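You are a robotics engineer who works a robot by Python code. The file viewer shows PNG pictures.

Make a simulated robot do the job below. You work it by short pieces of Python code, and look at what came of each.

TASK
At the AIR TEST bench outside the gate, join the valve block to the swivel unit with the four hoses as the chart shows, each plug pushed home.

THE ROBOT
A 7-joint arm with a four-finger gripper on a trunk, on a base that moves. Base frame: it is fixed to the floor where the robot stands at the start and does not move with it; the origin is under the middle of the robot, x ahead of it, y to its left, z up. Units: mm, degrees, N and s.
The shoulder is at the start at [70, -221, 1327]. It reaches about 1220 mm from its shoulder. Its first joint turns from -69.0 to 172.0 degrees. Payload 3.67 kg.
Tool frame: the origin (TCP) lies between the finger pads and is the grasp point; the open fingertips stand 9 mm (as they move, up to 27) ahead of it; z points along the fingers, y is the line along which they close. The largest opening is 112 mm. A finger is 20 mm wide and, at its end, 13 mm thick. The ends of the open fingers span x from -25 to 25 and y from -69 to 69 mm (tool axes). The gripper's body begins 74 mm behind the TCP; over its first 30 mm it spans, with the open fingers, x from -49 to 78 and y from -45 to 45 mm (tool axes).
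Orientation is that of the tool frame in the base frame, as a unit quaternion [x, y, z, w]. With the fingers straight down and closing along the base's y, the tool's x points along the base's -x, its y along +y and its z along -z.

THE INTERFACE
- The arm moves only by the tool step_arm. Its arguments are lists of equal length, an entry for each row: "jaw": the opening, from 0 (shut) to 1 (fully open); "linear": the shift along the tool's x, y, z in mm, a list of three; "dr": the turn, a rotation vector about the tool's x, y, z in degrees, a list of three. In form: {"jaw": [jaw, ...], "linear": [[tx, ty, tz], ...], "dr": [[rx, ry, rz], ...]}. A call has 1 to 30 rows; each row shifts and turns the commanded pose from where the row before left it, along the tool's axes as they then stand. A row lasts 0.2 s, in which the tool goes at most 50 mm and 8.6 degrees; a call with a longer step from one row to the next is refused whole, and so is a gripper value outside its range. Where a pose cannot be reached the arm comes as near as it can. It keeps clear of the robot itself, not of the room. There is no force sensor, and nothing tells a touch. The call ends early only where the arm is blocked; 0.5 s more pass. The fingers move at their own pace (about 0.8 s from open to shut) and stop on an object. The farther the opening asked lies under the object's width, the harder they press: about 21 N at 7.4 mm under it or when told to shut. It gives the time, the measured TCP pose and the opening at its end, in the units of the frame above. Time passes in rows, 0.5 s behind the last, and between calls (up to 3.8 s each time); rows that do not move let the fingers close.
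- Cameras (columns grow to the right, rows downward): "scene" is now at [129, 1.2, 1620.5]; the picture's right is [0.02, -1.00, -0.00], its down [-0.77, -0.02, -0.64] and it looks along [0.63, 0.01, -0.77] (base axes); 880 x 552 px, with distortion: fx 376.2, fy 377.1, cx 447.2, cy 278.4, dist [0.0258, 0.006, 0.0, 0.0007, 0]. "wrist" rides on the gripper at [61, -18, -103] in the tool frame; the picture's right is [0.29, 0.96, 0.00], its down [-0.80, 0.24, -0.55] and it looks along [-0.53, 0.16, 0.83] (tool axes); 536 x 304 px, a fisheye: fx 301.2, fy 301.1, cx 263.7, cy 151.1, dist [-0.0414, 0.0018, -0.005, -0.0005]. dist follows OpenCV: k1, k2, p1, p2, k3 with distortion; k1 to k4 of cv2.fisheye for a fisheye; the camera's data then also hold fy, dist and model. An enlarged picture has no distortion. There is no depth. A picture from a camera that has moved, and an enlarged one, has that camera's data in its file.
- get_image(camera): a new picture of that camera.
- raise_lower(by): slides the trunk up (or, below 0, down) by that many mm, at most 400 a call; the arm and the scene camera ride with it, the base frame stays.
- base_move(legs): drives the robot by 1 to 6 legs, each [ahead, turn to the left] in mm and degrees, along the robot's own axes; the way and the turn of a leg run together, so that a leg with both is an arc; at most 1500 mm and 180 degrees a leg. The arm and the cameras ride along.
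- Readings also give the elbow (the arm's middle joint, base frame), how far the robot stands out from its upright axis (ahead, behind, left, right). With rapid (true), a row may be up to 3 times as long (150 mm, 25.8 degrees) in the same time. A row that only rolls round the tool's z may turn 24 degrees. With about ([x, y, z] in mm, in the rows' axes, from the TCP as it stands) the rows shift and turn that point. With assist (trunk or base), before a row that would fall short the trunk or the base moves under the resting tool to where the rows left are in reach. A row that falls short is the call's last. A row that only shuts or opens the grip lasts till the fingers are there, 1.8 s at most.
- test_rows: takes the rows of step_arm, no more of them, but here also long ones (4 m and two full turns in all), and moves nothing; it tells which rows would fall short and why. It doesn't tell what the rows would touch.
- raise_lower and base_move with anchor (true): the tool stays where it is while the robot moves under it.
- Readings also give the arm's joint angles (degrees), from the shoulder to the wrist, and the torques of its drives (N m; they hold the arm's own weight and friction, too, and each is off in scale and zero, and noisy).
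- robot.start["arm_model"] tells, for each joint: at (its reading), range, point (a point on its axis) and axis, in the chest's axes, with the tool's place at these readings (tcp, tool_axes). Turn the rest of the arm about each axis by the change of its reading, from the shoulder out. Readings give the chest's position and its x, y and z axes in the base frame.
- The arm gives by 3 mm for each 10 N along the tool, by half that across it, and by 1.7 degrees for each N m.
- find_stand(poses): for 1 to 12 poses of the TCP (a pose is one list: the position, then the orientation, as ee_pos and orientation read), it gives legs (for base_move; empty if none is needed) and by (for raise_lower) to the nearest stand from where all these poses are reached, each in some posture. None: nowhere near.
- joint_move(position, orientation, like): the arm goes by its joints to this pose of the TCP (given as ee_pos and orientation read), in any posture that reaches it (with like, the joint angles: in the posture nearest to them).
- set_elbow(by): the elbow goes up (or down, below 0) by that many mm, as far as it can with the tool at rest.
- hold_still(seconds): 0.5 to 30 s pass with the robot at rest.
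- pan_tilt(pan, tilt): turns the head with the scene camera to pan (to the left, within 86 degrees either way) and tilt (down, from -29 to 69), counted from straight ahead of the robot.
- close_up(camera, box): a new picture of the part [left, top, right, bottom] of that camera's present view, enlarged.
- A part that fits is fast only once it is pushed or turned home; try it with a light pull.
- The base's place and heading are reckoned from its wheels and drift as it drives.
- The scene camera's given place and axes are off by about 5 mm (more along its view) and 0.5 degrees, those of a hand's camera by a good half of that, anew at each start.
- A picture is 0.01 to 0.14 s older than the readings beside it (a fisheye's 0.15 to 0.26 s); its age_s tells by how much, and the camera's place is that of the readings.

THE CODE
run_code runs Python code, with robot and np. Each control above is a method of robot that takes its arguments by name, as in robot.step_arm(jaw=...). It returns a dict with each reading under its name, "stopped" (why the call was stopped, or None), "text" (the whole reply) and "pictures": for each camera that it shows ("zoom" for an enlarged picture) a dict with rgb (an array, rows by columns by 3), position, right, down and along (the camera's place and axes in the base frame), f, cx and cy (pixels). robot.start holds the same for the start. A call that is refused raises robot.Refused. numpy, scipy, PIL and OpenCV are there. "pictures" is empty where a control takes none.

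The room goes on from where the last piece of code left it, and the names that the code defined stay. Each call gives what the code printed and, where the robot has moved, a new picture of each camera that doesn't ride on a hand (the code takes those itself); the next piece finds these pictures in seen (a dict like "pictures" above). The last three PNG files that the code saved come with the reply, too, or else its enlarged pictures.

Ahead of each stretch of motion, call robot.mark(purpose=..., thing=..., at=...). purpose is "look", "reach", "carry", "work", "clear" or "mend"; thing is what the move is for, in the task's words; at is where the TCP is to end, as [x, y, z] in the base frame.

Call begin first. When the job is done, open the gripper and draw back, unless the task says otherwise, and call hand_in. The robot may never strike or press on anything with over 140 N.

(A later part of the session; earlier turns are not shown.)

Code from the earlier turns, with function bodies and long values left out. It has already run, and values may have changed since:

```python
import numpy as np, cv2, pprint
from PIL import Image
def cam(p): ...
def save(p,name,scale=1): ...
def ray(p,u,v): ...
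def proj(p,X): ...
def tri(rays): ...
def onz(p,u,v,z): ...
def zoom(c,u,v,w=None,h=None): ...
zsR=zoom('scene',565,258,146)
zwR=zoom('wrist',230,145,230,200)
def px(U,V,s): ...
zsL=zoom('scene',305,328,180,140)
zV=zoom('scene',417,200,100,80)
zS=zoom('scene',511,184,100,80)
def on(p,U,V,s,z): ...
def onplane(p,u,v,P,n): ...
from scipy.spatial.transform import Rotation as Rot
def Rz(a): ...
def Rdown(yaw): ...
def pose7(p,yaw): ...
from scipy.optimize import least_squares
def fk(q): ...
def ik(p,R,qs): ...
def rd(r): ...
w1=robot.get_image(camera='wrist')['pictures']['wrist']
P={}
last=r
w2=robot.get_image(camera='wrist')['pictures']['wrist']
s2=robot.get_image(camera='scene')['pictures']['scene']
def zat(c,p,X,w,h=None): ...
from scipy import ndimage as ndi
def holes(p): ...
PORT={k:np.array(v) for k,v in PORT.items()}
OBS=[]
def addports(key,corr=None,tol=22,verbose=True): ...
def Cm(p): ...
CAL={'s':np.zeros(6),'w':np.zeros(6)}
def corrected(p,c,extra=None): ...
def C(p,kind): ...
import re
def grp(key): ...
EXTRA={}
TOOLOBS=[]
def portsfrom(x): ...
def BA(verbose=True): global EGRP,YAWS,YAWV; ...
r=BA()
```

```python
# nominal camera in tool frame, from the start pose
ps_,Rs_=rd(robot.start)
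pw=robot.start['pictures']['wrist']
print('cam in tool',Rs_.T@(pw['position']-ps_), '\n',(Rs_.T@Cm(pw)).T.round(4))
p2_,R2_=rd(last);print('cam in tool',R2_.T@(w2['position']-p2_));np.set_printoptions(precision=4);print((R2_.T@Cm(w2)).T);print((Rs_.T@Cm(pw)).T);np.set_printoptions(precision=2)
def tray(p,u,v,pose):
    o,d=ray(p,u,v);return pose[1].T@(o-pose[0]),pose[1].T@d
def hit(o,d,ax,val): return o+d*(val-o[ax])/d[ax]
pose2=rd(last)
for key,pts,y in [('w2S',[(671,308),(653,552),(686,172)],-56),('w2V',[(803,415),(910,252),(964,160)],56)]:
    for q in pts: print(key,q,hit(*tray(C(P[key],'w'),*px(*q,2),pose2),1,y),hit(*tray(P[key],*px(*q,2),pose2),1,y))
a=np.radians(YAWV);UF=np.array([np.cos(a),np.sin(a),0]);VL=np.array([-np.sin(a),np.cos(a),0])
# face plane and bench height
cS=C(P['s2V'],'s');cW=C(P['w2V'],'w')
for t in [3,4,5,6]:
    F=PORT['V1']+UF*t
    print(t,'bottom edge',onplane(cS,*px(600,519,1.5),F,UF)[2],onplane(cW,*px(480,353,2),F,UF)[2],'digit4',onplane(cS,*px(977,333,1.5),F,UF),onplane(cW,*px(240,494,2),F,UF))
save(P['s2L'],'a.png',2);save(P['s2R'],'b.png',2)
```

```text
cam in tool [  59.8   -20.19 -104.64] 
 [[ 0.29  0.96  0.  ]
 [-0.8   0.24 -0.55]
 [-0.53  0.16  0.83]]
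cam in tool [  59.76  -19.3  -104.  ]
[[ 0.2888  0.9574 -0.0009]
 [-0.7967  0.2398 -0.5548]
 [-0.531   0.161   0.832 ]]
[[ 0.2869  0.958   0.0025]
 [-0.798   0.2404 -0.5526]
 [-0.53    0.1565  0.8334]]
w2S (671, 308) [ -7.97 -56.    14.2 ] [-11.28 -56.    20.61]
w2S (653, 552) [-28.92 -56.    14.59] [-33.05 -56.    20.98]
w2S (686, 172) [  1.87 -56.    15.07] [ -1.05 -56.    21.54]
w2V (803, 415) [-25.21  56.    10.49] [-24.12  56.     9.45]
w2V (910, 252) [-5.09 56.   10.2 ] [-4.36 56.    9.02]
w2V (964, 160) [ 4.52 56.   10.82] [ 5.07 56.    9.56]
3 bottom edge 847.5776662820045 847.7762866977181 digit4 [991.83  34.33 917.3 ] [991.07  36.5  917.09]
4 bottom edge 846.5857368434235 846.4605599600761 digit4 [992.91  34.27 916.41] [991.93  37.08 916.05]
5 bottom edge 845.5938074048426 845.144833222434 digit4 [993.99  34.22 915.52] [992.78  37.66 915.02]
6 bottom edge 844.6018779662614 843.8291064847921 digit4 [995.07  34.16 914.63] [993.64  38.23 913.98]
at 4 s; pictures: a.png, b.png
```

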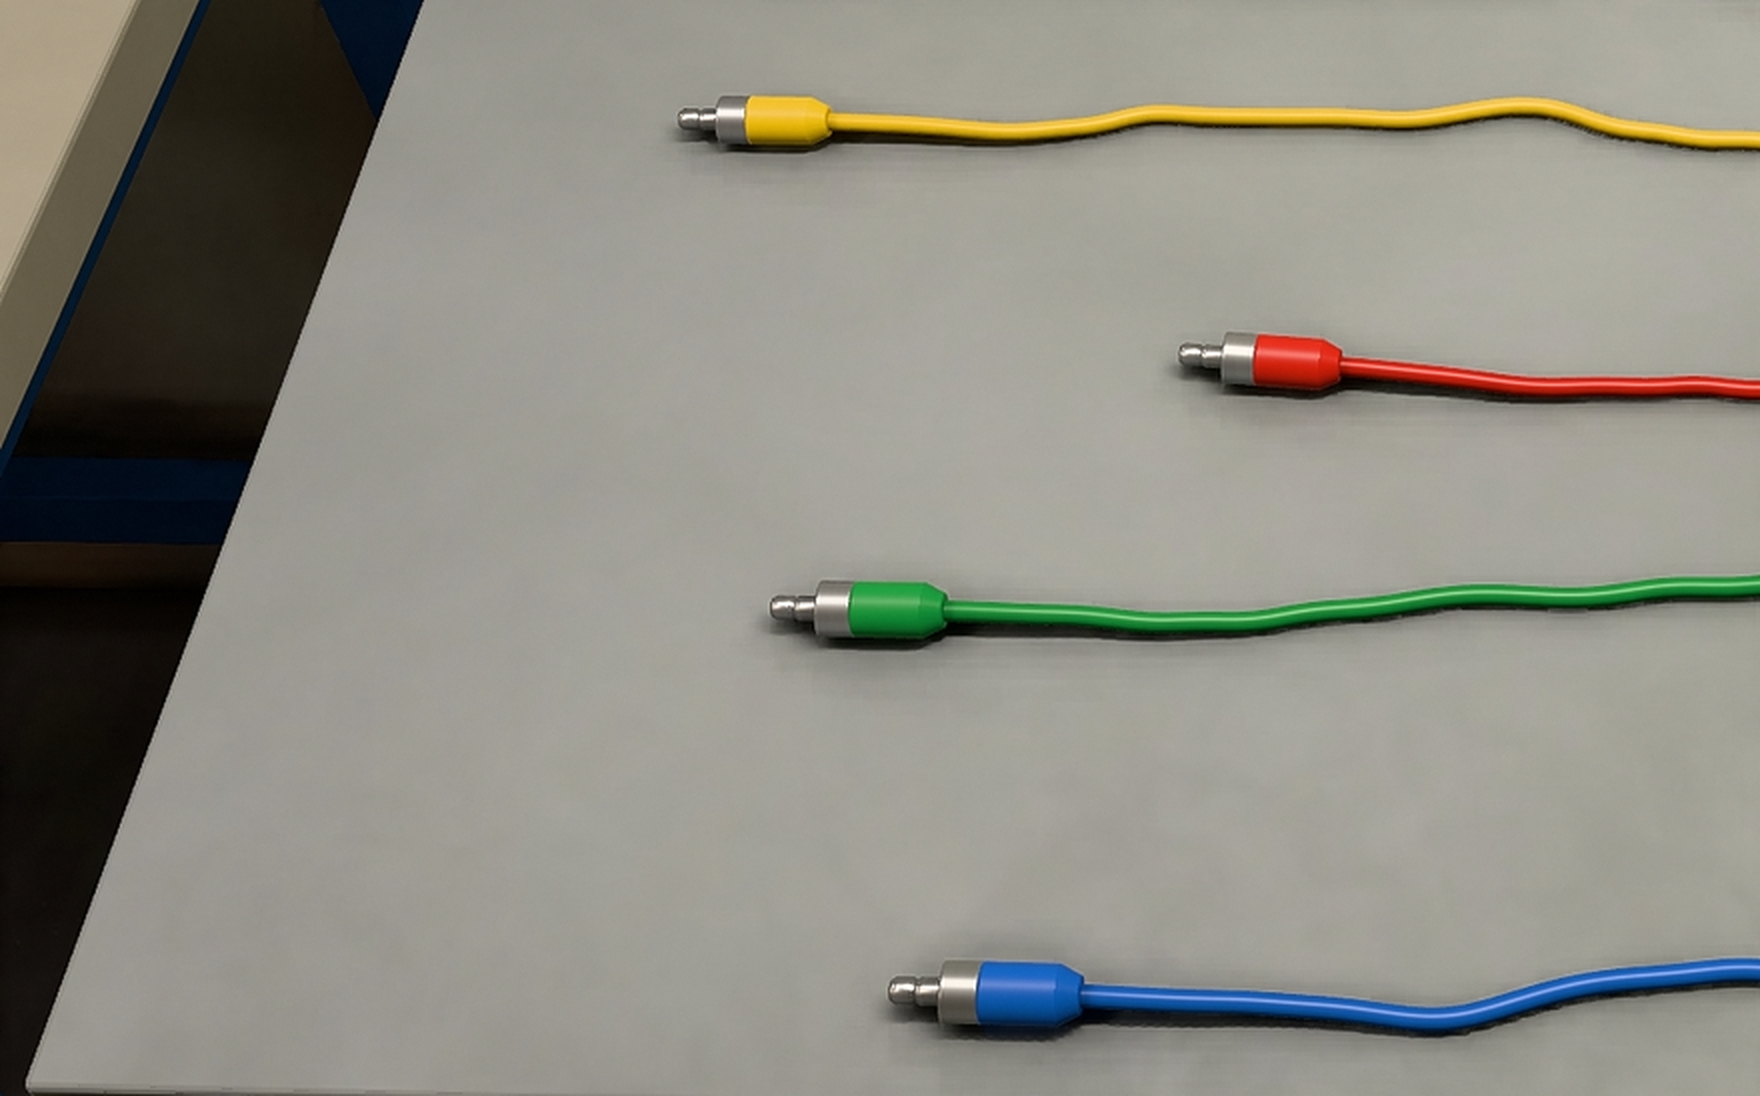

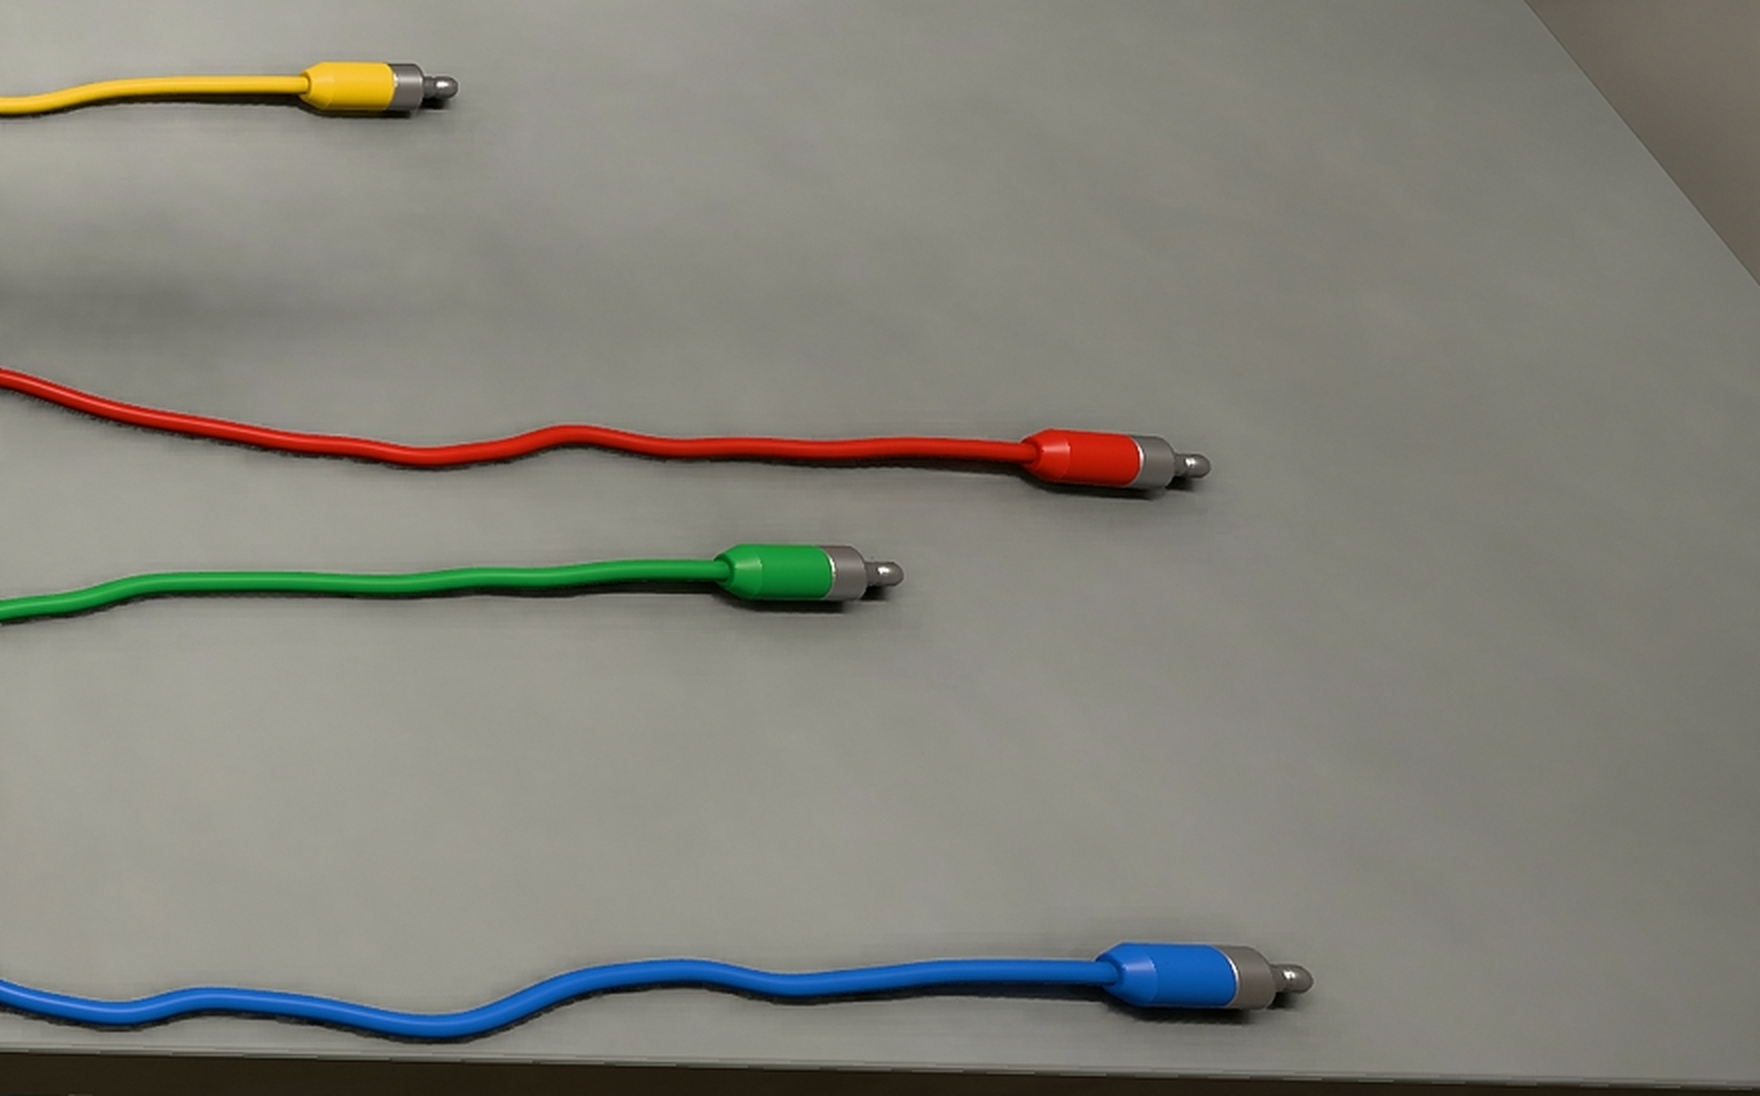

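```python
PAIRS=[(rd(robot.start),pw),((np.array([827.5,-68.2,1169.6]),Rot.from_quat([-0.168,0.986,0,0]).as_matrix()),w1),(rd(last),w2)]
def TCT():
    t=np.mean([R.T@(w['position']-p) for (p,R),w in PAIRS],0);M=Rot.from_matrix([R.T@Cm(w) for (p,R),w in PAIRS]).mean().as_matrix();return t,M
def toolpose(w):
    t,M=TCT();R=Cm(w)@M.T;return w['position']-R@t,R
FING=[('w2S',(671,308),(-5.5,-56,9)),('w2S',(653,552),(-24.5,-56,9)),('w1S',(441,72),(24.5,-56,9)),('w1S',(411,460),(5.5,-56,9)),('w1S',(396,637),(-5.5,-56,9)),('w1S',(376,938),(-24.5,-56,9)),('w2V',(803,415),(-24.5,56,9)),('w2V',(908,254),(-5.5,56,9)),('w2V',(964,160),(5.5,56,9))]
def refing():
    TOOLOBS[:]=[(k,X,*px(*q,2),0.8,toolpose(P[k])) for k,q,X in FING]
refing();r=BA()
t,M=TCT();print('true cam in tool',t+M@CAL['w'][:3])
for k,q,X in FING: print(X,hit(*tray(C(P[k],'w'),*px(*q,2),toolpose(P[k])),1,X[1]))
def frame():
    global UF,VL
    a=np.radians((YAWV+YAWS)/2);UF=np.array([np.cos(a),np.sin(a),0]);VL=np.array([-np.sin(a),np.cos(a),0])
frame()
cS=C(P['s2V'],'s');ZT=onplane(cS,*px(600,519,1.5),PORT['V1']+UF*4,UF)[2];print('ZT',ZT)
cL=C(P['s2L'],'s');cR=C(P['s2R'],'s')
pts=[on(cL,U,990,2,ZT+8.5) for U in [888,940,979,1062,1082]];print([round(np.linalg.norm(q-pts[0]),1) for q in pts])
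o,d=ray(cL,*px(1020,962,2));o2,d2=ray(cL,*px(1020,1026,2));print('dia',np.linalg.norm(pts[2]-o)*np.linalg.norm(d-d2))
o,d=ray(cL,*px(905,976,2));o2,d2=ray(cL,*px(905,1004,2));print('nip',np.linalg.norm(pts[2]-o)*np.linalg.norm(d-d2))
PL={}
for k,c,a,b in [('yL',cL,(678,119),(829,121)),('rL',cL,(1178,354),(1341,366)),('gL',cL,(769,607),(946,610)),('bL',cL,(888,990),(1082,995)),('yR',cR,(458,87),(305,85)),('rR',cR,(1210,465),(1030,453)),('gR',cR,(903,574),(723,571)),('bR',cR,(1312,979),(1108,972))]:
    A,B=on(c,*a,2,ZT+8.5),on(c,*b,2,ZT+8.5);PL[k]=(A,np.degrees(np.arctan2(*(A-B)[1::-1])));print(k,A,round(PL[k][1],1),round(np.linalg.norm(A-B),1),'uv',round(A@UF),round(A@VL))
print({k:(round(v@UF,1),round(v@VL,1)) for k,v in PORT.items()})
```

```text
cost 24.9 n 84 blocks [ 960.07  111.58  897.31   19.29   52.46 1059.91 -174.03  897.31   19.29   52.45] 
 sd [1.33 1.29 1.82 0.18 0.24 1.69 0.98 1.83 0.18 0.24]
cal s [-3.49 -0.96  3.47 -0.19 -0.36  0.18] [2.38 2.95 2.92 0.18 0.13 0.14]
cal w [-0.95 -0.49 -3.91 -0.23 -0.05 -0.11] [0.51 0.56 0.7  0.2  0.16 0.15]
  s0 [-1.95 -0.93 -0.01 -0.02  0.01  0.31]
  s1 [-0.24  0.16  0.23 -0.   -0.02  0.  ]
  s2 [ 0.25 -0.13 -0.23  0.02  0.03 -0.  ]
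  w1 [ 0.19  0.42 -0.29  0.03 -0.02  0.06]
  w2 [-0.19 -0.46  0.29 -0.03  0.   -0.05]
max res 0.8758091408507036
true cam in tool [  62.04  -21.47 -107.43]
(-5.5, -56, 9) [ -4.96 -56.     8.84]
(-24.5, -56, 9) [-25.34 -56.     9.13]
(24.5, -56, 9) [ 24.63 -56.     9.11]
(5.5, -56, 9) [  4.95 -56.     9.23]
(-5.5, -56, 9) [ -5.21 -56.     9.06]
(-24.5, -56, 9) [-25.37 -56.     9.77]
(-24.5, 56, 9) [-24.93  56.     9.34]
(-5.5, 56, 9) [-4.86 56.    9.08]
(5.5, 56, 9) [ 5.16 56.    9.59]
ZT 848.8886723934047
[np.float64(0.0), np.float64(13.6), np.float64(23.9), np.float64(45.7), np.float64(50.9)]
dia 16.15365979995762
nip 7.028672478970582
yL [723.41 519.3  857.39] 109.4 50.9 uv 854 251
rL [692.4  321.74 857.39] 105.3 51.1 uv 760 75
gL [567.47 395.6  857.39] 109.4 51.5 uv 666 186
bL [476.27 308.07 857.39] 109.0 51.0 uv 551 133
yR [ 973.22 -193.17  857.39] -70.6 51.5 uv 855 -504
rR [ 891.42 -406.97  857.39] -74.2 52.1 uv 707 -679
gR [ 817.7  -317.24  857.39] -70.6 52.1 uv 667 -570
bR [ 721.27 -406.54  857.39] -71.5 52.4 uv 546 -622
{'V1': (np.float64(943.0), np.float64(-133.2)), 'V2': (np.float64(943.0), np.float64(-185.6)), 'V3': (np.float64(943.0), np.float64(-238.1)), 'V4': (np.float64(943.0), np.float64(-290.5)), 'S1': (np.float64(942.9), np.float64(-435.7)), 'S2': (np.float64(942.9), np.float64(-488.2)), 'S3': (np.float64(942.9), np.float64(-540.6)), 'S4': (np.float64(942.9), np.float64(-593.1))}
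at 4 s; pictures: none, as the robot has not moved
```

```python
from scipy.spatial.transform import Slerp
from scipy.special import comb
def bez(pts,s):
    n=len(pts)-1;pts=np.array(pts,float);return sum(comb(n,i)*np.outer(s**i*(1-s)**(n-i),pts[i]) for i in range(n+1))
def sstep(s,a,b):
    t=np.clip((s-a)/(b-a),0,1);return 0.5*t+0.5*t*t*(3-2*t)
def plan(start,ctrl,Rend,vmax=42,wmax=8.2,rot=(0,1),ramp=2.5,nmin=2):
    # Bezier from start through control points; smooth turn over the part rot of the way
    p0,Ra=start;s=np.linspace(0,1,600);Pp=bez([p0]+list(ctrl),s)
    d=np.r_[0,np.cumsum(np.linalg.norm(np.diff(Pp,axis=0),axis=1))];fr=d/d[-1] if d[-1]>1e-6 else s
    rv=Rot.from_matrix(Ra.T@Rend).as_rotvec();k=sstep(fr,*rot);ang=np.degrees(np.linalg.norm(rv))
    m=np.r_[0,np.cumsum(np.maximum(np.diff(d)/vmax,np.diff(k)*ang/wmax)+1e-9)]
    N=max(nmin,int(np.ceil(m[-1]+ramp)));t=np.linspace(0,N,2000);v=np.clip(np.minimum(t,N-t)/ramp,0,1);c=np.cumsum(v);c/=c[-1]
    si=np.interp(np.interp(np.arange(1,N+1),t,c)*m[-1],m,s);si[-1]=1
    return [(bez([p0]+list(ctrl),np.array([x]))[0],Ra@Rot.from_rotvec(rv*np.interp(x,s,k)).as_matrix()) for x in si]
def rows(start,poses):
    p,R=start;L=[];D=[]
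    for q,Q in poses:
        L.append([round(float(x),3) for x in R.T@(q-p)]);D.append([round(float(x),4) for x in np.degrees(Rot.from_matrix(R.T@Q).as_rotvec())]);p,R=q,Q
    return L,D
def yawof(R): return np.degrees(np.arctan2(-R[1,0],-R[0,0]))
def tilt(R): return np.degrees(Rot.from_matrix(Rdown(yawof(R)).T@R).as_rotvec())[:2]
NS=[2];JAW=[1.0]
def run(poses,jaw=None,start=None,test=True):
    global CMD,last
    st=start or CMD;L,D=rows(st,poses)
    J=[JAW[0]]*len(L) if jaw is None else (list(map(float,jaw)) if np.ndim(jaw) else [float(jaw)]*len(L))
    if test:
        t=robot.test_rows(jaw=J[:30],linear=L[:30],dr=D[:30])
        print('test:',t['text'][:300])
    for i in range(0,len(L),30):
        r=robot.step_arm(jaw=J[i:i+30],linear=L[i:i+30],dr=D[i:i+30])
        if r['stopped']: break
    CMD=poses[-1];JAW[0]=J[-1];last=r;p,R=rd(r)
    print('rows',len(L),'stopped',r['stopped'],'t',r['t'],'pos',p,'err',p-CMD[0],'yaw',round(yawof(R),2),'tilt',tilt(R),'gap',r['finger_gap']);print(' q',r['joint angles'],'tq',r['joint torques'])
    return r
def look():
    NS[0]+=1;w=robot.get_image(camera='wrist')['pictures']['wrist'];P['w%d'%NS[0]]=w;PAIRS.append((rd(last),w));tp=toolpose(w)
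    print('w%d'%NS[0],'tool by cam',tp[0],round(yawof(tp[1]),2),tilt(tp[1]));return w
def dirv(y): return np.array([np.cos(np.radians(y)),np.sin(np.radians(y)),0])
CMD=toolpose(w2);print(CMD[0],yawof(CMD[1]),tilt(CMD[1]))
tip,yw=PL['yR'];G=tip-40*dirv(yw);G[2]=ZT+28.5;H=G+[0,0,55]
ps=plan(CMD,[H+[0,0,90],H],Rdown(yw),rot=(0,0.95))
L_,D_=rows(CMD,ps);J=np.interp(np.arange(len(ps)),[0,7],[0.9,0.33])
print(len(ps),robot.test_rows(jaw=list(J),linear=L_,dr=D_))
```

```text
[ 828.05  -67.01 1069.98] 19.3805653424525 [-0.07 -0.01]
14 {'stopped': None, 'text': 'every row is in reach', 'every row is in reach': '', 'pictures': {}}
at 4 s; pictures: scene
```

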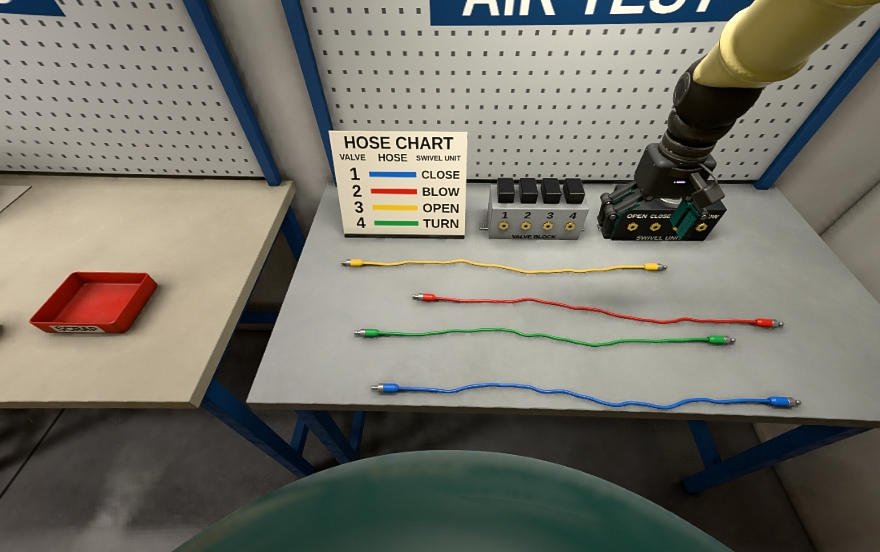

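```python
robot.mark(purpose='reach',thing='yellow hose, right plug',at=list(map(float,G)))
run(ps,J,test=False)
w=look();cw=C(w,'w')
P['w3P']=zat('wrist',cw,tip-25*dirv(yw),130,130)
P['w3S']=zat('wrist',cw,(PORT['S2']+PORT['S3'])/2,200,200)
save(w,'w.png',2);save(P['w3P'],'a.png',2);save(P['w3S'],'b.png',2)
```

```text
rows 14 stopped None t 7.0 pos [ 961.6 -157.   932.2] err [ 1.67 -1.56 -0.19] yaw -70.78 tilt [ 0.19 -0.13] gap 36.6
 q [130.2, 2.2, -23.3, 102.2, 30.0, -33.8, 47.5] tq [50.19, -8.6, -0.46, -11.96, -0.3, -0.3, 0.52]
w3 tool by cam [ 962.66 -154.95  931.13] -70.79 [0.14 0.06]
at 7 s; pictures: scene, w.png, a.png, b.png
```

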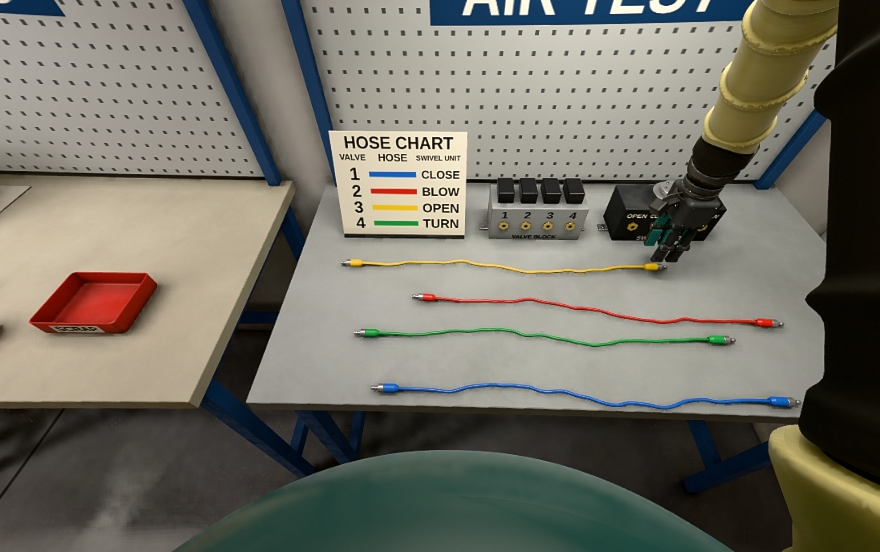

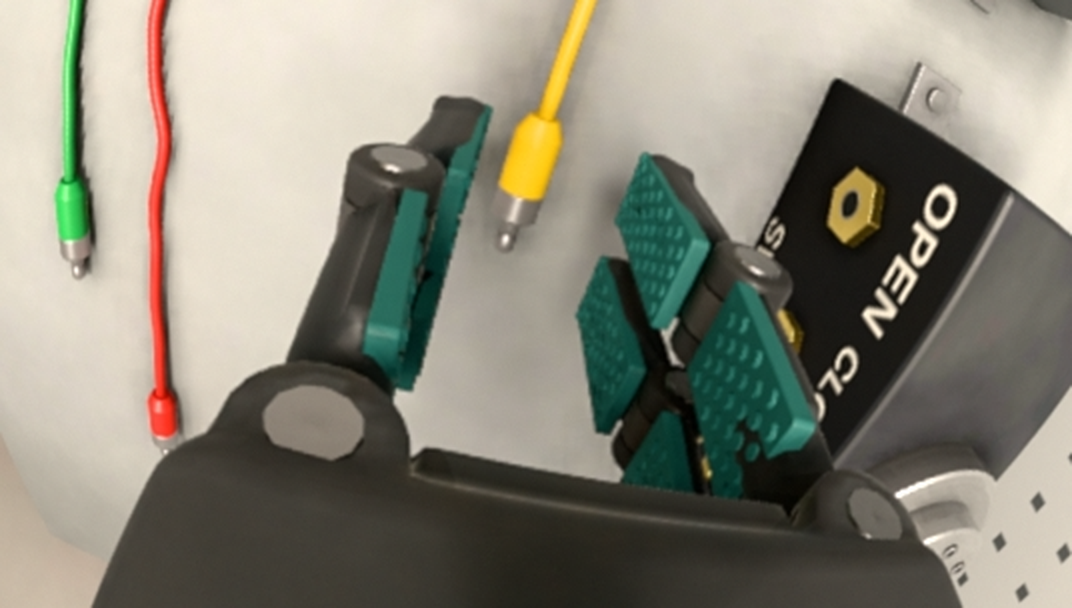

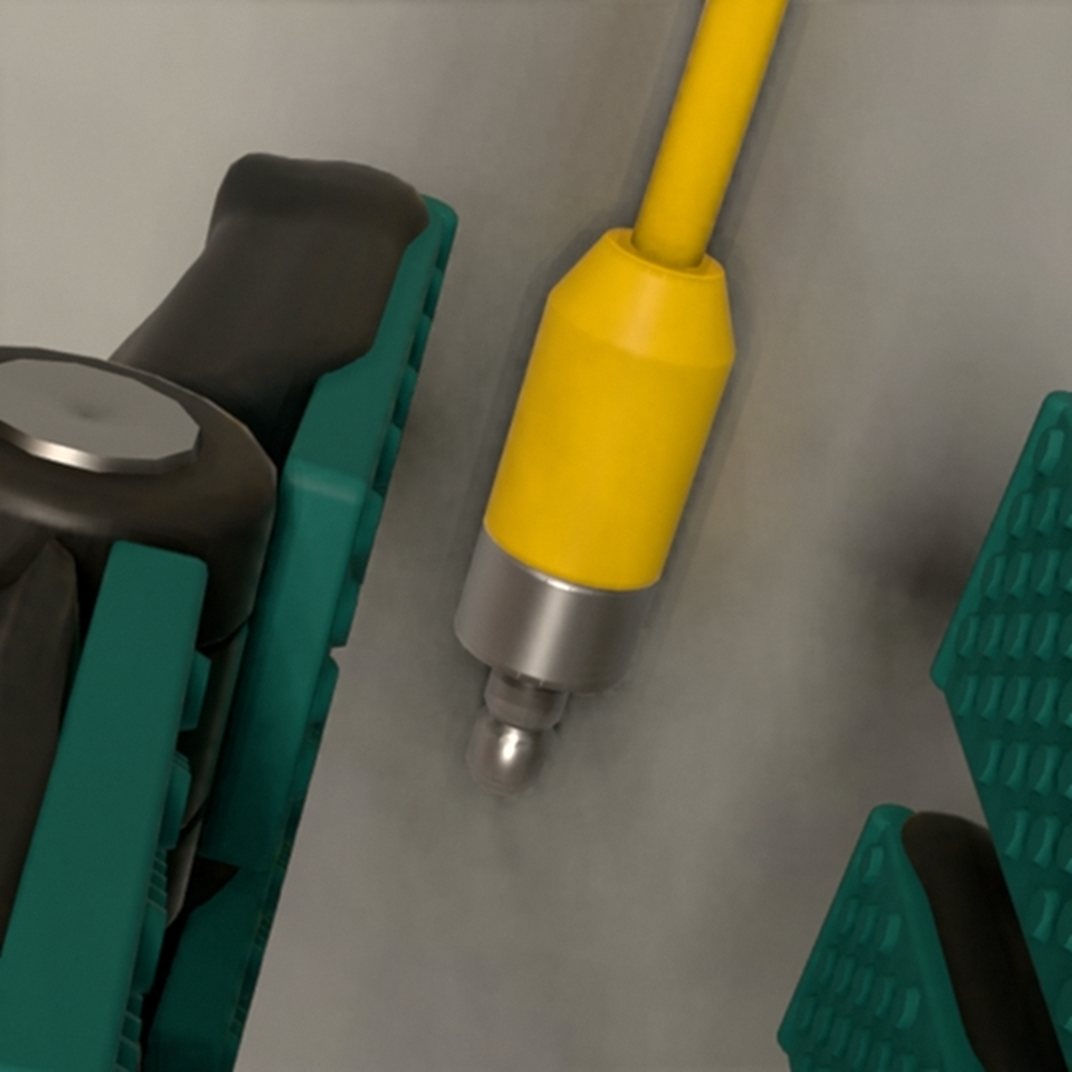

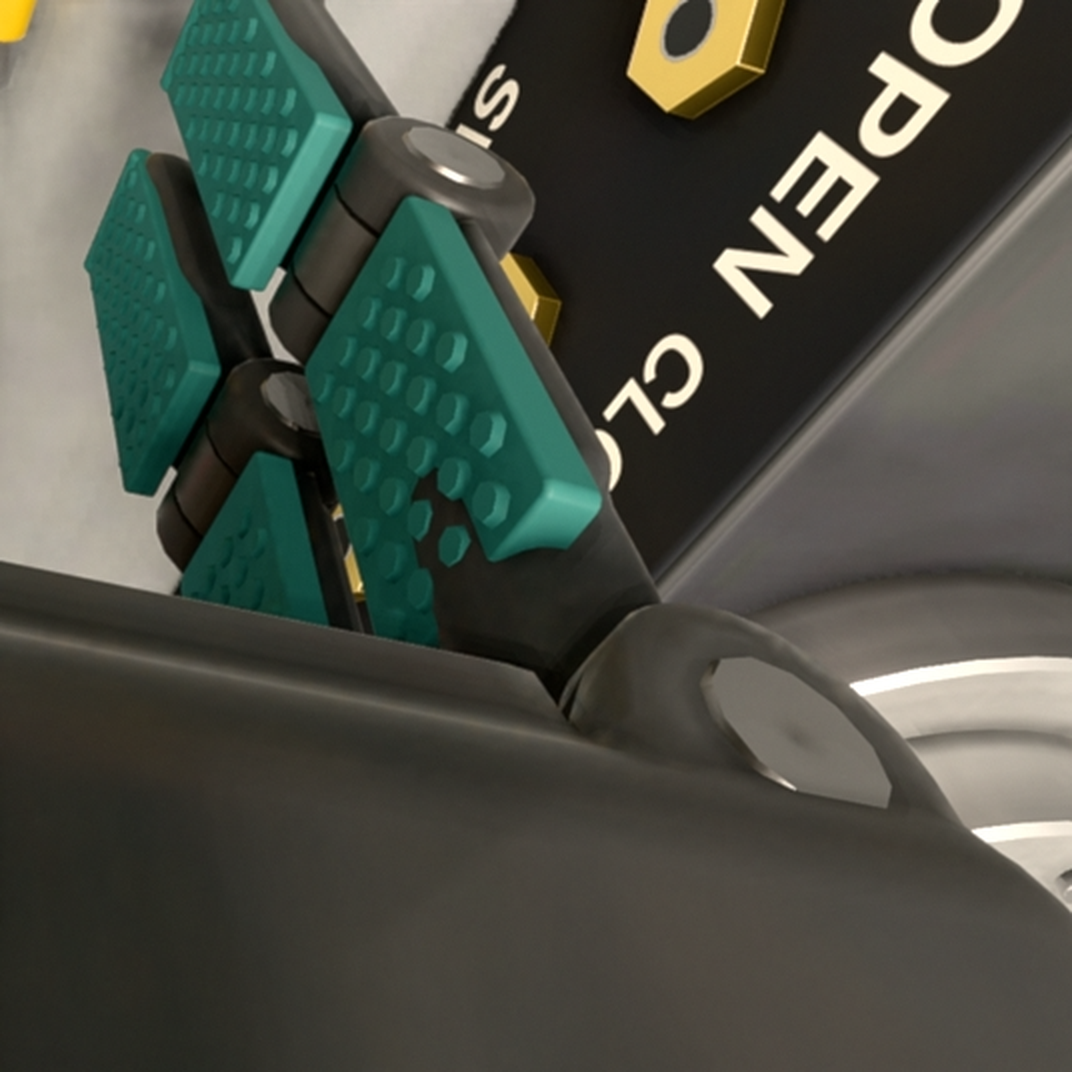

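```python
g=robot.get_image(camera='wrist');print(g['text'],[k for k in g]);print(g['pictures']['wrist']['position'],w['position'])
for (p,R),ww in PAIRS: print(R.T@(ww['position']-p), np.degrees(Rot.from_matrix(TCT()[1].T@R.T@Cm(ww)).as_rotvec()))
print(open('now.json').read()[:1500])
P['w3A']=zat('wrist',cw,PORT['S1'],90,90);addports('w3A',lambda p:C(p,'w'))
tp=toolpose(w);c=C(P['w3P'],'w')
for q in [(1050,392),(931,676),(877,806),(777,1038)]: print(q,hit(*tray(c,*px(*q,2),tp),1,18.3))
print(hit(*tray(c,*px(458,212,2),tp),0,24.7))
for q in [(570,551),(642,322),(668,248),(508,757),(541,646)]:
    X=on(c,*q,2,ZT+8);print(q,X,tp[1].T@(X-tp[0]))
```

```text
taken ['stopped', 'text', 'taken', 'pictures']
[ 924.9 -104.4 1035.4] [ 924.9 -104.4 1035.4]
[  59.8   -20.19 -104.64] [ 0.07 -0.17 -0.03]
[  59.99  -19.96 -104.7 ] [-0.16  0.04 -0.02]
[  59.76  -19.3  -104.  ] [-0.08  0.06 -0.02]
[  61.51  -17.68 -103.29] [0.17 0.08 0.06]
{"scene": "pics/041_scene"}
w3A S1 227.6 276.8 2019 2.19
(1050, 392) [25.62 18.3  25.28]
(931, 676) [ 6.32 18.3  24.97]
(877, 806) [-3.45 18.3  24.71]
(777, 1038) [-23.25  18.3   25.03]
[ 24.7  -17.97  28.49]
(570, 551) [ 966.   -167.    856.89] [-12.55  -0.62  74.23]
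(642, 322) [ 959.24 -147.72  856.89] [ 7.87 -0.67 74.25]
(668, 248) [ 957.39 -141.82  856.89] [14.05 -0.47 74.26]
(508, 757) [ 973.   -186.26  856.89] [-33.05  -0.35  74.21]
(541, 646) [ 969.1  -175.64  856.89] [-21.74  -0.53  74.22]
at 7 s; pictures: 043_zoom.png
```

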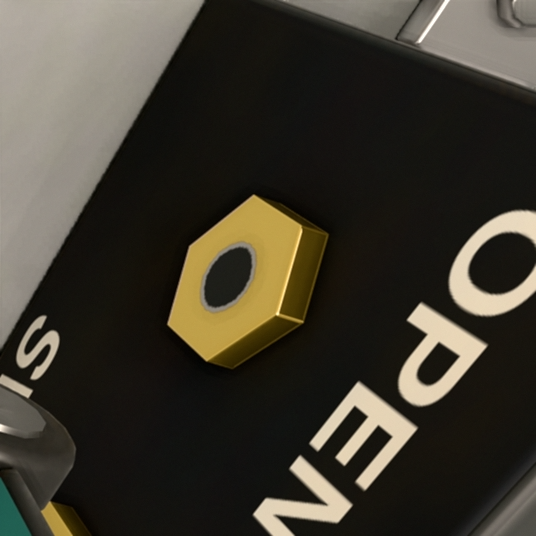

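```python
def colorness(rgb,k):
    im=rgb.astype(float);R,G,B=im[...,0],im[...,1],im[...,2];S=R+G+B+30
    if k=='y': return np.minimum(R-B,1.25*(G-B))/S/0.26
    if k=='r': return (R-np.maximum(G,B))/S/0.32
    if k=='g': return np.minimum(G-R,1.3*(G-B))/S/0.24
    if k=='b': return np.minimum(B-R,1.8*(B-G))/S/0.24
def contour(p,k,uv,thr=1.0,n=3):
    f=cv2.resize(colorness(p['rgb'],k).astype(np.float32),None,fx=n,fy=n,interpolation=cv2.INTER_CUBIC)
    m=ndi.binary_fill_holes(f>thr).astype(np.uint8)
    cs,_=cv2.findContours(m,cv2.RETR_EXTERNAL,cv2.CHAIN_APPROX_NONE)
    c=max(cs,key=lambda c:cv2.pointPolygonTest(c,(float(uv[0]*n),float(uv[1]*n)),True) if len(c)>60 else -1e9)[:,0].astype(float)
    return (c+.5)/n-.5
SH=np.array([8.0,20.5,6.2,4.5])  # radius, coloured cylinder, cone, end radius
def circ(c,d,r,n=48):
    a=np.cross(d,[0,0,1.]);a/=np.linalg.norm(a);b=np.cross(d,a);t=np.linspace(0,2*np.pi,n,endpoint=False)
    return c+r*(np.outer(np.cos(t),a)+np.outer(np.sin(t),b))
def hullres(p,c,d,pts,sh):
    X=np.r_[circ(c,d,sh[0]),circ(c-d*sh[1],d,sh[0]),circ(c-d*(sh[1]+sh[2]),d,sh[3])]
    uv=proj(p,X);h=uv[cv2.convexHull(uv.astype(np.float32),returnPoints=False)[:,0]]
    e=np.roll(h,-1,0)-h;nn=np.stack([e[:,1],-e[:,0]],1);nn/=np.linalg.norm(nn,axis=1)[:,None]+1e-12
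    if ((h.mean(0)-h)*nn).sum(1).mean()>0: nn=-nn
    return (pts@nn.T-(h*nn).sum(1)).max(1),h
def dvec(y,pt): return np.array([np.cos(np.radians(y))*np.cos(np.radians(pt)),np.sin(np.radians(y))*np.cos(np.radians(pt)),np.sin(np.radians(pt))])
def select(p,c,d,pts,tolmm,sh):
    sc=p['f']/((c-p['position'])@p['along']);r,_=hullres(p,c,d,pts,sh)
    a,b=proj(p,[c-d*(sh[1]+sh[2]),c-d*70]);t=np.clip((pts-a)@(b-a)/((b-a)@(b-a)),0,1);dh=np.linalg.norm(pts-a-np.outer(t,b-a),axis=1)
    H,W=p['rgb'].shape[:2];ins=(pts[:,0]>2)&(pts[:,1]>2)&(pts[:,0]<W-3)&(pts[:,1]<H-3)
    q=pts[(np.abs(r)<tolmm*sc)&(dh>3.8*sc)&ins];return q[::max(1,len(q)//250)],sc
def fitplug(p,k,c,yaw,pitch=0,zfix=None,pitchfix=True,tols=(7,3,1.0),extra=None,thr=1.0,pts=None):
    x=np.r_[c,yaw,pitch]
    if pts is None: pts=contour(p,k,proj(p,c-dvec(yaw,pitch)*10)[0],thr)
    for tol in tols:
        q,sc=select(p,x[:3],dvec(x[3],x[4]),pts,tol,SH)
        def f(x):
            r=hullres(p,x[:3],dvec(x[3],x[4]),q,SH)[0]/sc/max(0.08,tol*0.1)
            r=np.sign(r)*np.sqrt(np.log1p(r*r))
            return np.r_[r,(x[2]-zfix)*100 if zfix is not None else 0,(x[4]-pitch)*(100 if pitchfix else 0.02),extra(x) if extra else 0]
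        x=least_squares(f,x,diff_step=1e-6).x
    r=hullres(p,x[:3],dvec(x[3],x[4]),q,SH)[0]/sc
    return x,q,float(np.median(np.abs(r)))
def overlay(p,x,name,s=2,q=None,marks=()):
    im=cv2.resize(p['rgb'],None,fx=s,fy=s,interpolation=cv2.INTER_CUBIC).copy()
    def T(uv): return np.round(((np.array(uv)+.5)*s-.5)*8).astype(np.int32)
    if x is not None:
        c,d=x[:3],dvec(x[3],x[4]);h=hullres(p,c,d,np.zeros((1,2)),SH)[1]
        for uv in [h,proj(p,circ(c+d*COL,d,8)),proj(p,circ(c+d*(COL+NIP-3.5),d,3.5))]: cv2.polylines(im,[T(uv)],True,(255,0,255),1,cv2.LINE_AA,3)
        marks=list(marks)+[c+d*(COL+NIP)]
    for m in marks: cv2.circle(im,tuple(map(int,T(proj(p,m)[0]))),20,(0,255,255),1,cv2.LINE_AA,3)
    Image.fromarray(im).save(name)
COL,NIP=9.5,14
r=BA();frame()
c0=np.array([966,-167,857.])
views=[('w3P','w'),('w1S','w'),('s2S','s'),('s1R','s'),('s2R','s')]
data=[]
for key,kind in views:
    p=corrected(P[key],CAL[kind],EGRP.get(grp(key)))
    x,q,e=fitplug(p,'y',c0,-70.6,zfix=857);print(key,x,len(q),round(e,3));data.append((p,q))
    x,q,e=fitplug(p,'y',x[:3],x[3],tols=(1.0,));print('   free',x,len(q),round(e,3))
    if key=='w3P': overlay(p,x,'a.png')
```

```text
cost 30.5 n 86 blocks [ 959.18  112.76  896.59   19.32   52.48 1059.08 -172.82  896.6    19.32   52.46] 
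 sd [1.13 1.1  1.77 0.17 0.24 1.41 0.64 1.77 0.17 0.24]
cal s [-4.47 -0.54  3.43 -0.21 -0.39  0.17] [2.33 2.92 2.92 0.18 0.13 0.13]
cal w [-1.42 -0.15 -3.36 -0.13  0.17 -0.1 ] [0.46 0.41 0.62 0.13 0.13 0.13]
  s0 [-2.25 -1.25 -0.01 -0.03  0.    0.31]
  s1 [-0.23  0.16  0.22  0.   -0.02  0.  ]
  s2 [ 0.23 -0.12 -0.23  0.02  0.03 -0.  ]
  w1 [ 0.2   0.54 -0.38  0.04 -0.01  0.06]
  w2 [-0.35 -0.32  0.28 -0.02  0.02 -0.02]
  w3 [ 0.15 -0.26  0.1  -0.02 -0.02 -0.01]
max res 1.0104696402249504
w3P [ 966.69 -166.29  857.    -67.82    0.  ] 289 0.226
   free [ 968.25 -169.43  848.88  -70.72   -0.  ] 286 0.026
w1S [ 964.05 -167.68  857.    -71.01    0.  ] 316 0.097
   free [ 963.45 -167.46  858.38  -70.84    0.  ] 316 0.082
s2S [ 962.56 -167.33  857.    -70.3    -0.  ] 476 0.06
   free [ 964.61 -168.02  855.09  -70.29   -0.  ] 477 0.059
s1R [ 962.42 -167.06  857.    -69.66   -0.  ] 333 0.153
   free [ 963.6  -167.44  855.74  -69.61   -0.  ] 333 0.138
s2R [ 961.98 -166.94  857.    -69.74   -0.  ] 330 0.203
   free [ 962.74 -167.19  856.29  -69.7    -0.  ] 313 0.202
at 7 s; pictures: a.png
```

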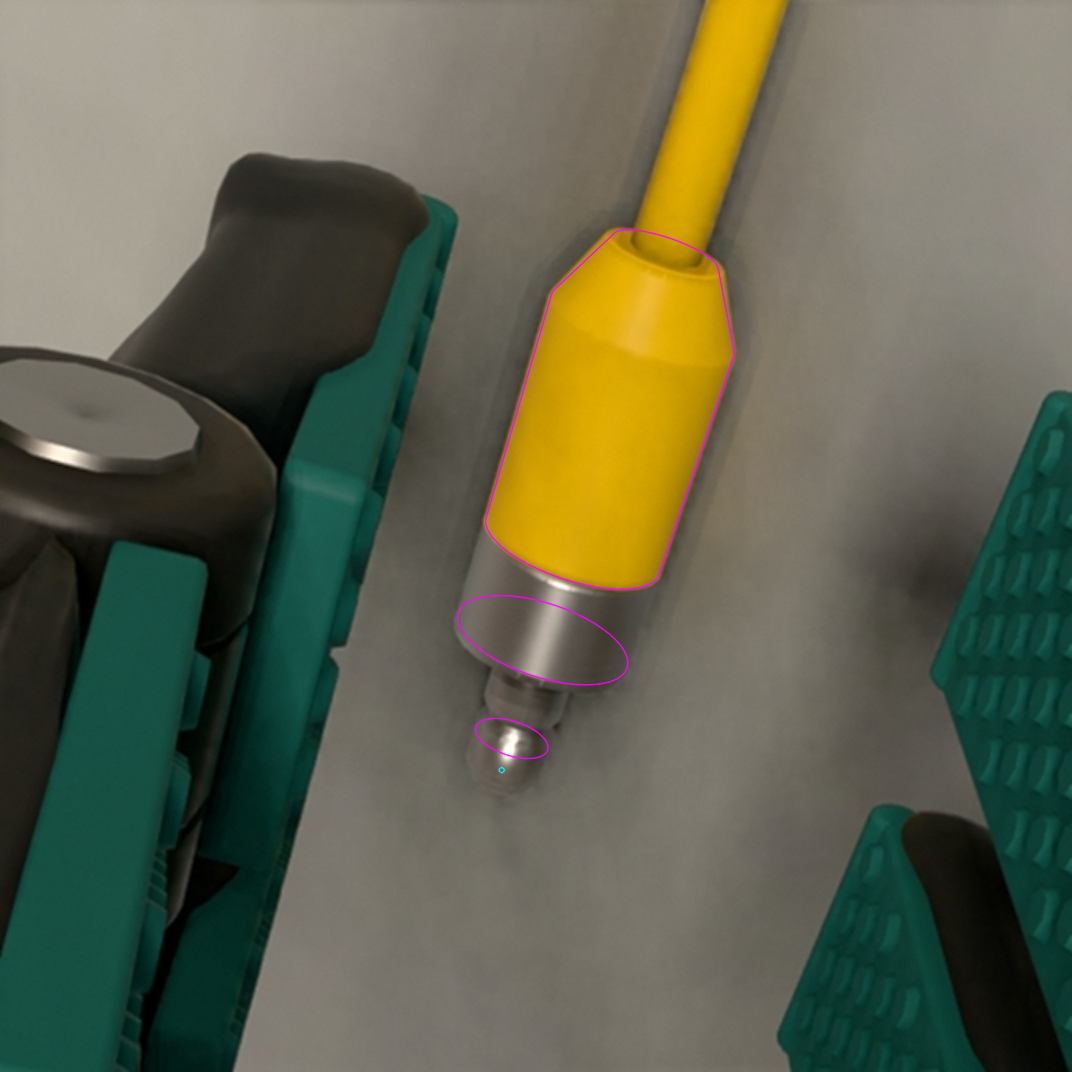

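```python
P['s0R']=zsR;P['w0R']=zwR;P['s0L']=zsL
P['w3G']=zoom('wrist',55,150,110,200)
P['w3F']=zoom('wrist',430,60,110,110)
P['s3R']=zoom('scene',740,360,170,120)
MID=11
for k,(tp_,yw_) in PL.items():
    EXTRA[k]=tp_-dirv(yw_)*(COL+NIP+MID)+[1,-1,-3]
VIS={'s0R':['yR','rR','gR','bR'],'w0R':['yR','rR','gR','bR'],'s0L':['yL','rL','gL','bL'],'s1L':['yL','rL','gL','bL'],'s1R':['yR','rR','gR','bR'],'s2L':['yL','rL','gL','bL'],'s2R':['yR','rR','gR','bR'],'s2S':['yR'],'w1S':['yR'],'w1L':['yL','rL','gL','bL'],'w3P':['yR'],'w3G':['gR','rR']}
OBS[:]=[o for o in OBS if o[1] in PORT]
for key,ks in VIS.items():
    p=corrected(P[key],CAL[key[0]],EGRP.get(grp(key),EGRP['s0'] if key=='w0R' else None))
    for k in ks:
        yw_=PL[k][1];c=EXTRA[k]+dirv(yw_)*MID
        x,q,e=fitplug(p,k[0],c,yw_,zfix=854,tols=(7,3));x,q,e=fitplug(p,k[0],x[:3],x[3],tols=(2,1.2))
        m=x[:3]-dirv(x[3])*MID;u,v=proj(p,m)[0];print(key,k,onz(p,u,v,854),round(x[3],1),round(x[2],1),len(q),round(e,2));OBS.append((key,k,u,v))
r=BA();frame()
for k in EXTRA: print(k,EXTRA[k])
save(P['w3F'],'a.png',2);save(P['w3A'],'b.png',2)
```

```text
s0R yR [ 961.33 -157.64  854.  ] -69.9 861.6 388 0.1
s0R rR [ 881.84 -371.24  854.  ] -74.6 847.1 258 0.12
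s0R gR [ 805.93 -282.08  854.  ] -70.1 852.4 260 0.11
s0R bR [ 709.47 -371.2   854.  ] -70.1 859.8 273 0.11
w0R yR [ 957.89 -161.12  854.  ] -70.9 846.3 191 0.19
w0R rR [ 878.89 -373.54  854.  ] -74.6 850.5 254 0.12
w0R gR [ 803.16 -284.84  854.  ] -70.6 855.0 248 0.14
w0R bR [ 707.77 -373.88  854.  ] -70.9 841.6 304 0.1
s0L yL [735.72 487.6  854.  ] 108.6 851.6 374 0.15
s0L rL [702.26 289.01 854.  ] 105.3 854.1 378 0.13
s0L gL [579.49 363.49 854.  ] 109.2 847.2 420 0.12
s0L bL [487.74 275.88 854.  ] 108.5 867.3 392 0.12
s1L yL [735.06 487.52 854.  ] 108.8 864.4 333 0.13
s1L rL [701.89 288.9  854.  ] 104.4 855.9 356 0.12
s1L gL [579.13 363.79 854.  ] 109.8 826.9 382 0.1
s1L bL [487.2  275.69 854.  ] 108.9 865.3 417 0.1
s1R yR [ 961.33 -157.66  854.  ] -69.7 856.3 333 0.14
s1R rR [ 881.84 -371.25  854.  ] -74.7 844.9 416 0.12
s1R gR [ 806.02 -282.3   854.  ] -70.7 841.7 431 0.12
s1R bR [ 709.49 -371.46  854.  ] -71.1 853.1 471 0.09
s2L yL [735.18 487.7  854.  ] 109.7 865.5 328 0.1
s2L rL [702.06 288.98 854.  ] 105.3 856.2 386 0.12
s2L gL [579.14 363.59 854.  ] 109.5 846.0 443 0.16
s2L bL [487.32 275.79 854.  ] 109.0 865.4 427 0.09
s2R yR [ 961.32 -157.66  854.  ] -69.8 857.7 342 0.2
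s2R rR [ 881.97 -371.42  854.  ] -74.4 844.1 423 0.12
s2R gR [ 805.92 -282.22  854.  ] -70.5 854.1 426 0.12
s2R bR [ 709.53 -371.54  854.  ] -70.7 857.2 471 0.08
s2S yR [ 962.04 -158.04  854.  ] -70.3 855.4 487 0.06
w1S yR [ 961.8  -157.66  854.  ] -71.1 856.3 316 0.1
w1L yL [734.61 487.93 854.  ] 109.6 841.1 193 0.16
w1L rL [701.73 288.95 854.  ] 105.3 818.4 198 0.13
w1L gL [578.71 362.84 854.  ] 109.3 807.8 231 0.19
w1L bL [488.21 273.94 854.  ] 109.5 831.0 296 0.12
w3P yR [ 963.47 -157.53  854.  ] -70.6 849.1 307 0.03
w3G gR [ 810.18 -277.43  854.  ] -250.9 859.4 492 0.25
w3G rR [ 884.72 -367.13  854.  ] -75.1 849.1 412 0.12
cost 50.8 n 136 blocks [ 959.85  113.35  894.73   19.37   52.66 1060.39 -173.18  894.72   19.35   52.65] 
 sd [0.92 0.81 1.2  0.16 0.16 0.93 0.59 1.2  0.16 0.16]
cal s [-5.68  5.11  2.99  0.07 -0.38  0.14] [1.9  2.06 2.19 0.13 0.11 0.12]
cal w [-1.44  0.1  -3.14 -0.05  0.14 -0.15] [0.43 0.37 0.6  0.1  0.12 0.12]
  s0 [-3.04 -3.22 -0.1   0.05  0.02  0.32]
  s1 [-0.37  0.2   0.33 -0.02 -0.03 -0.  ]
  s2 [ 0.34 -0.15 -0.35  0.01  0.01 -0.  ]
  w0 [-1.11  1.13  0.42  0.01 -0.03  0.06]
  w1 [ 0.28  0.58 -0.34  0.05 -0.02  0.06]
  w2 [-0.3  -0.3   0.07 -0.03  0.04 -0.03]
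  w3 [ 0.07 -0.32  0.25 -0.03  0.01  0.  ]
max res 1.7634743636597818
yL [734.41 488.58 852.64]
rL [701.31 289.73 852.11]
gL [577.99 364.22 852.09]
bL [486.28 276.39 850.99]
yR [ 963.94 -158.63  850.39]
rR [ 883.72 -372.94  849.96]
gR [ 807.17 -283.06  849.61]
bR [ 710.16 -372.71  849.72]
at 7 s; pictures: a.png, b.png
```

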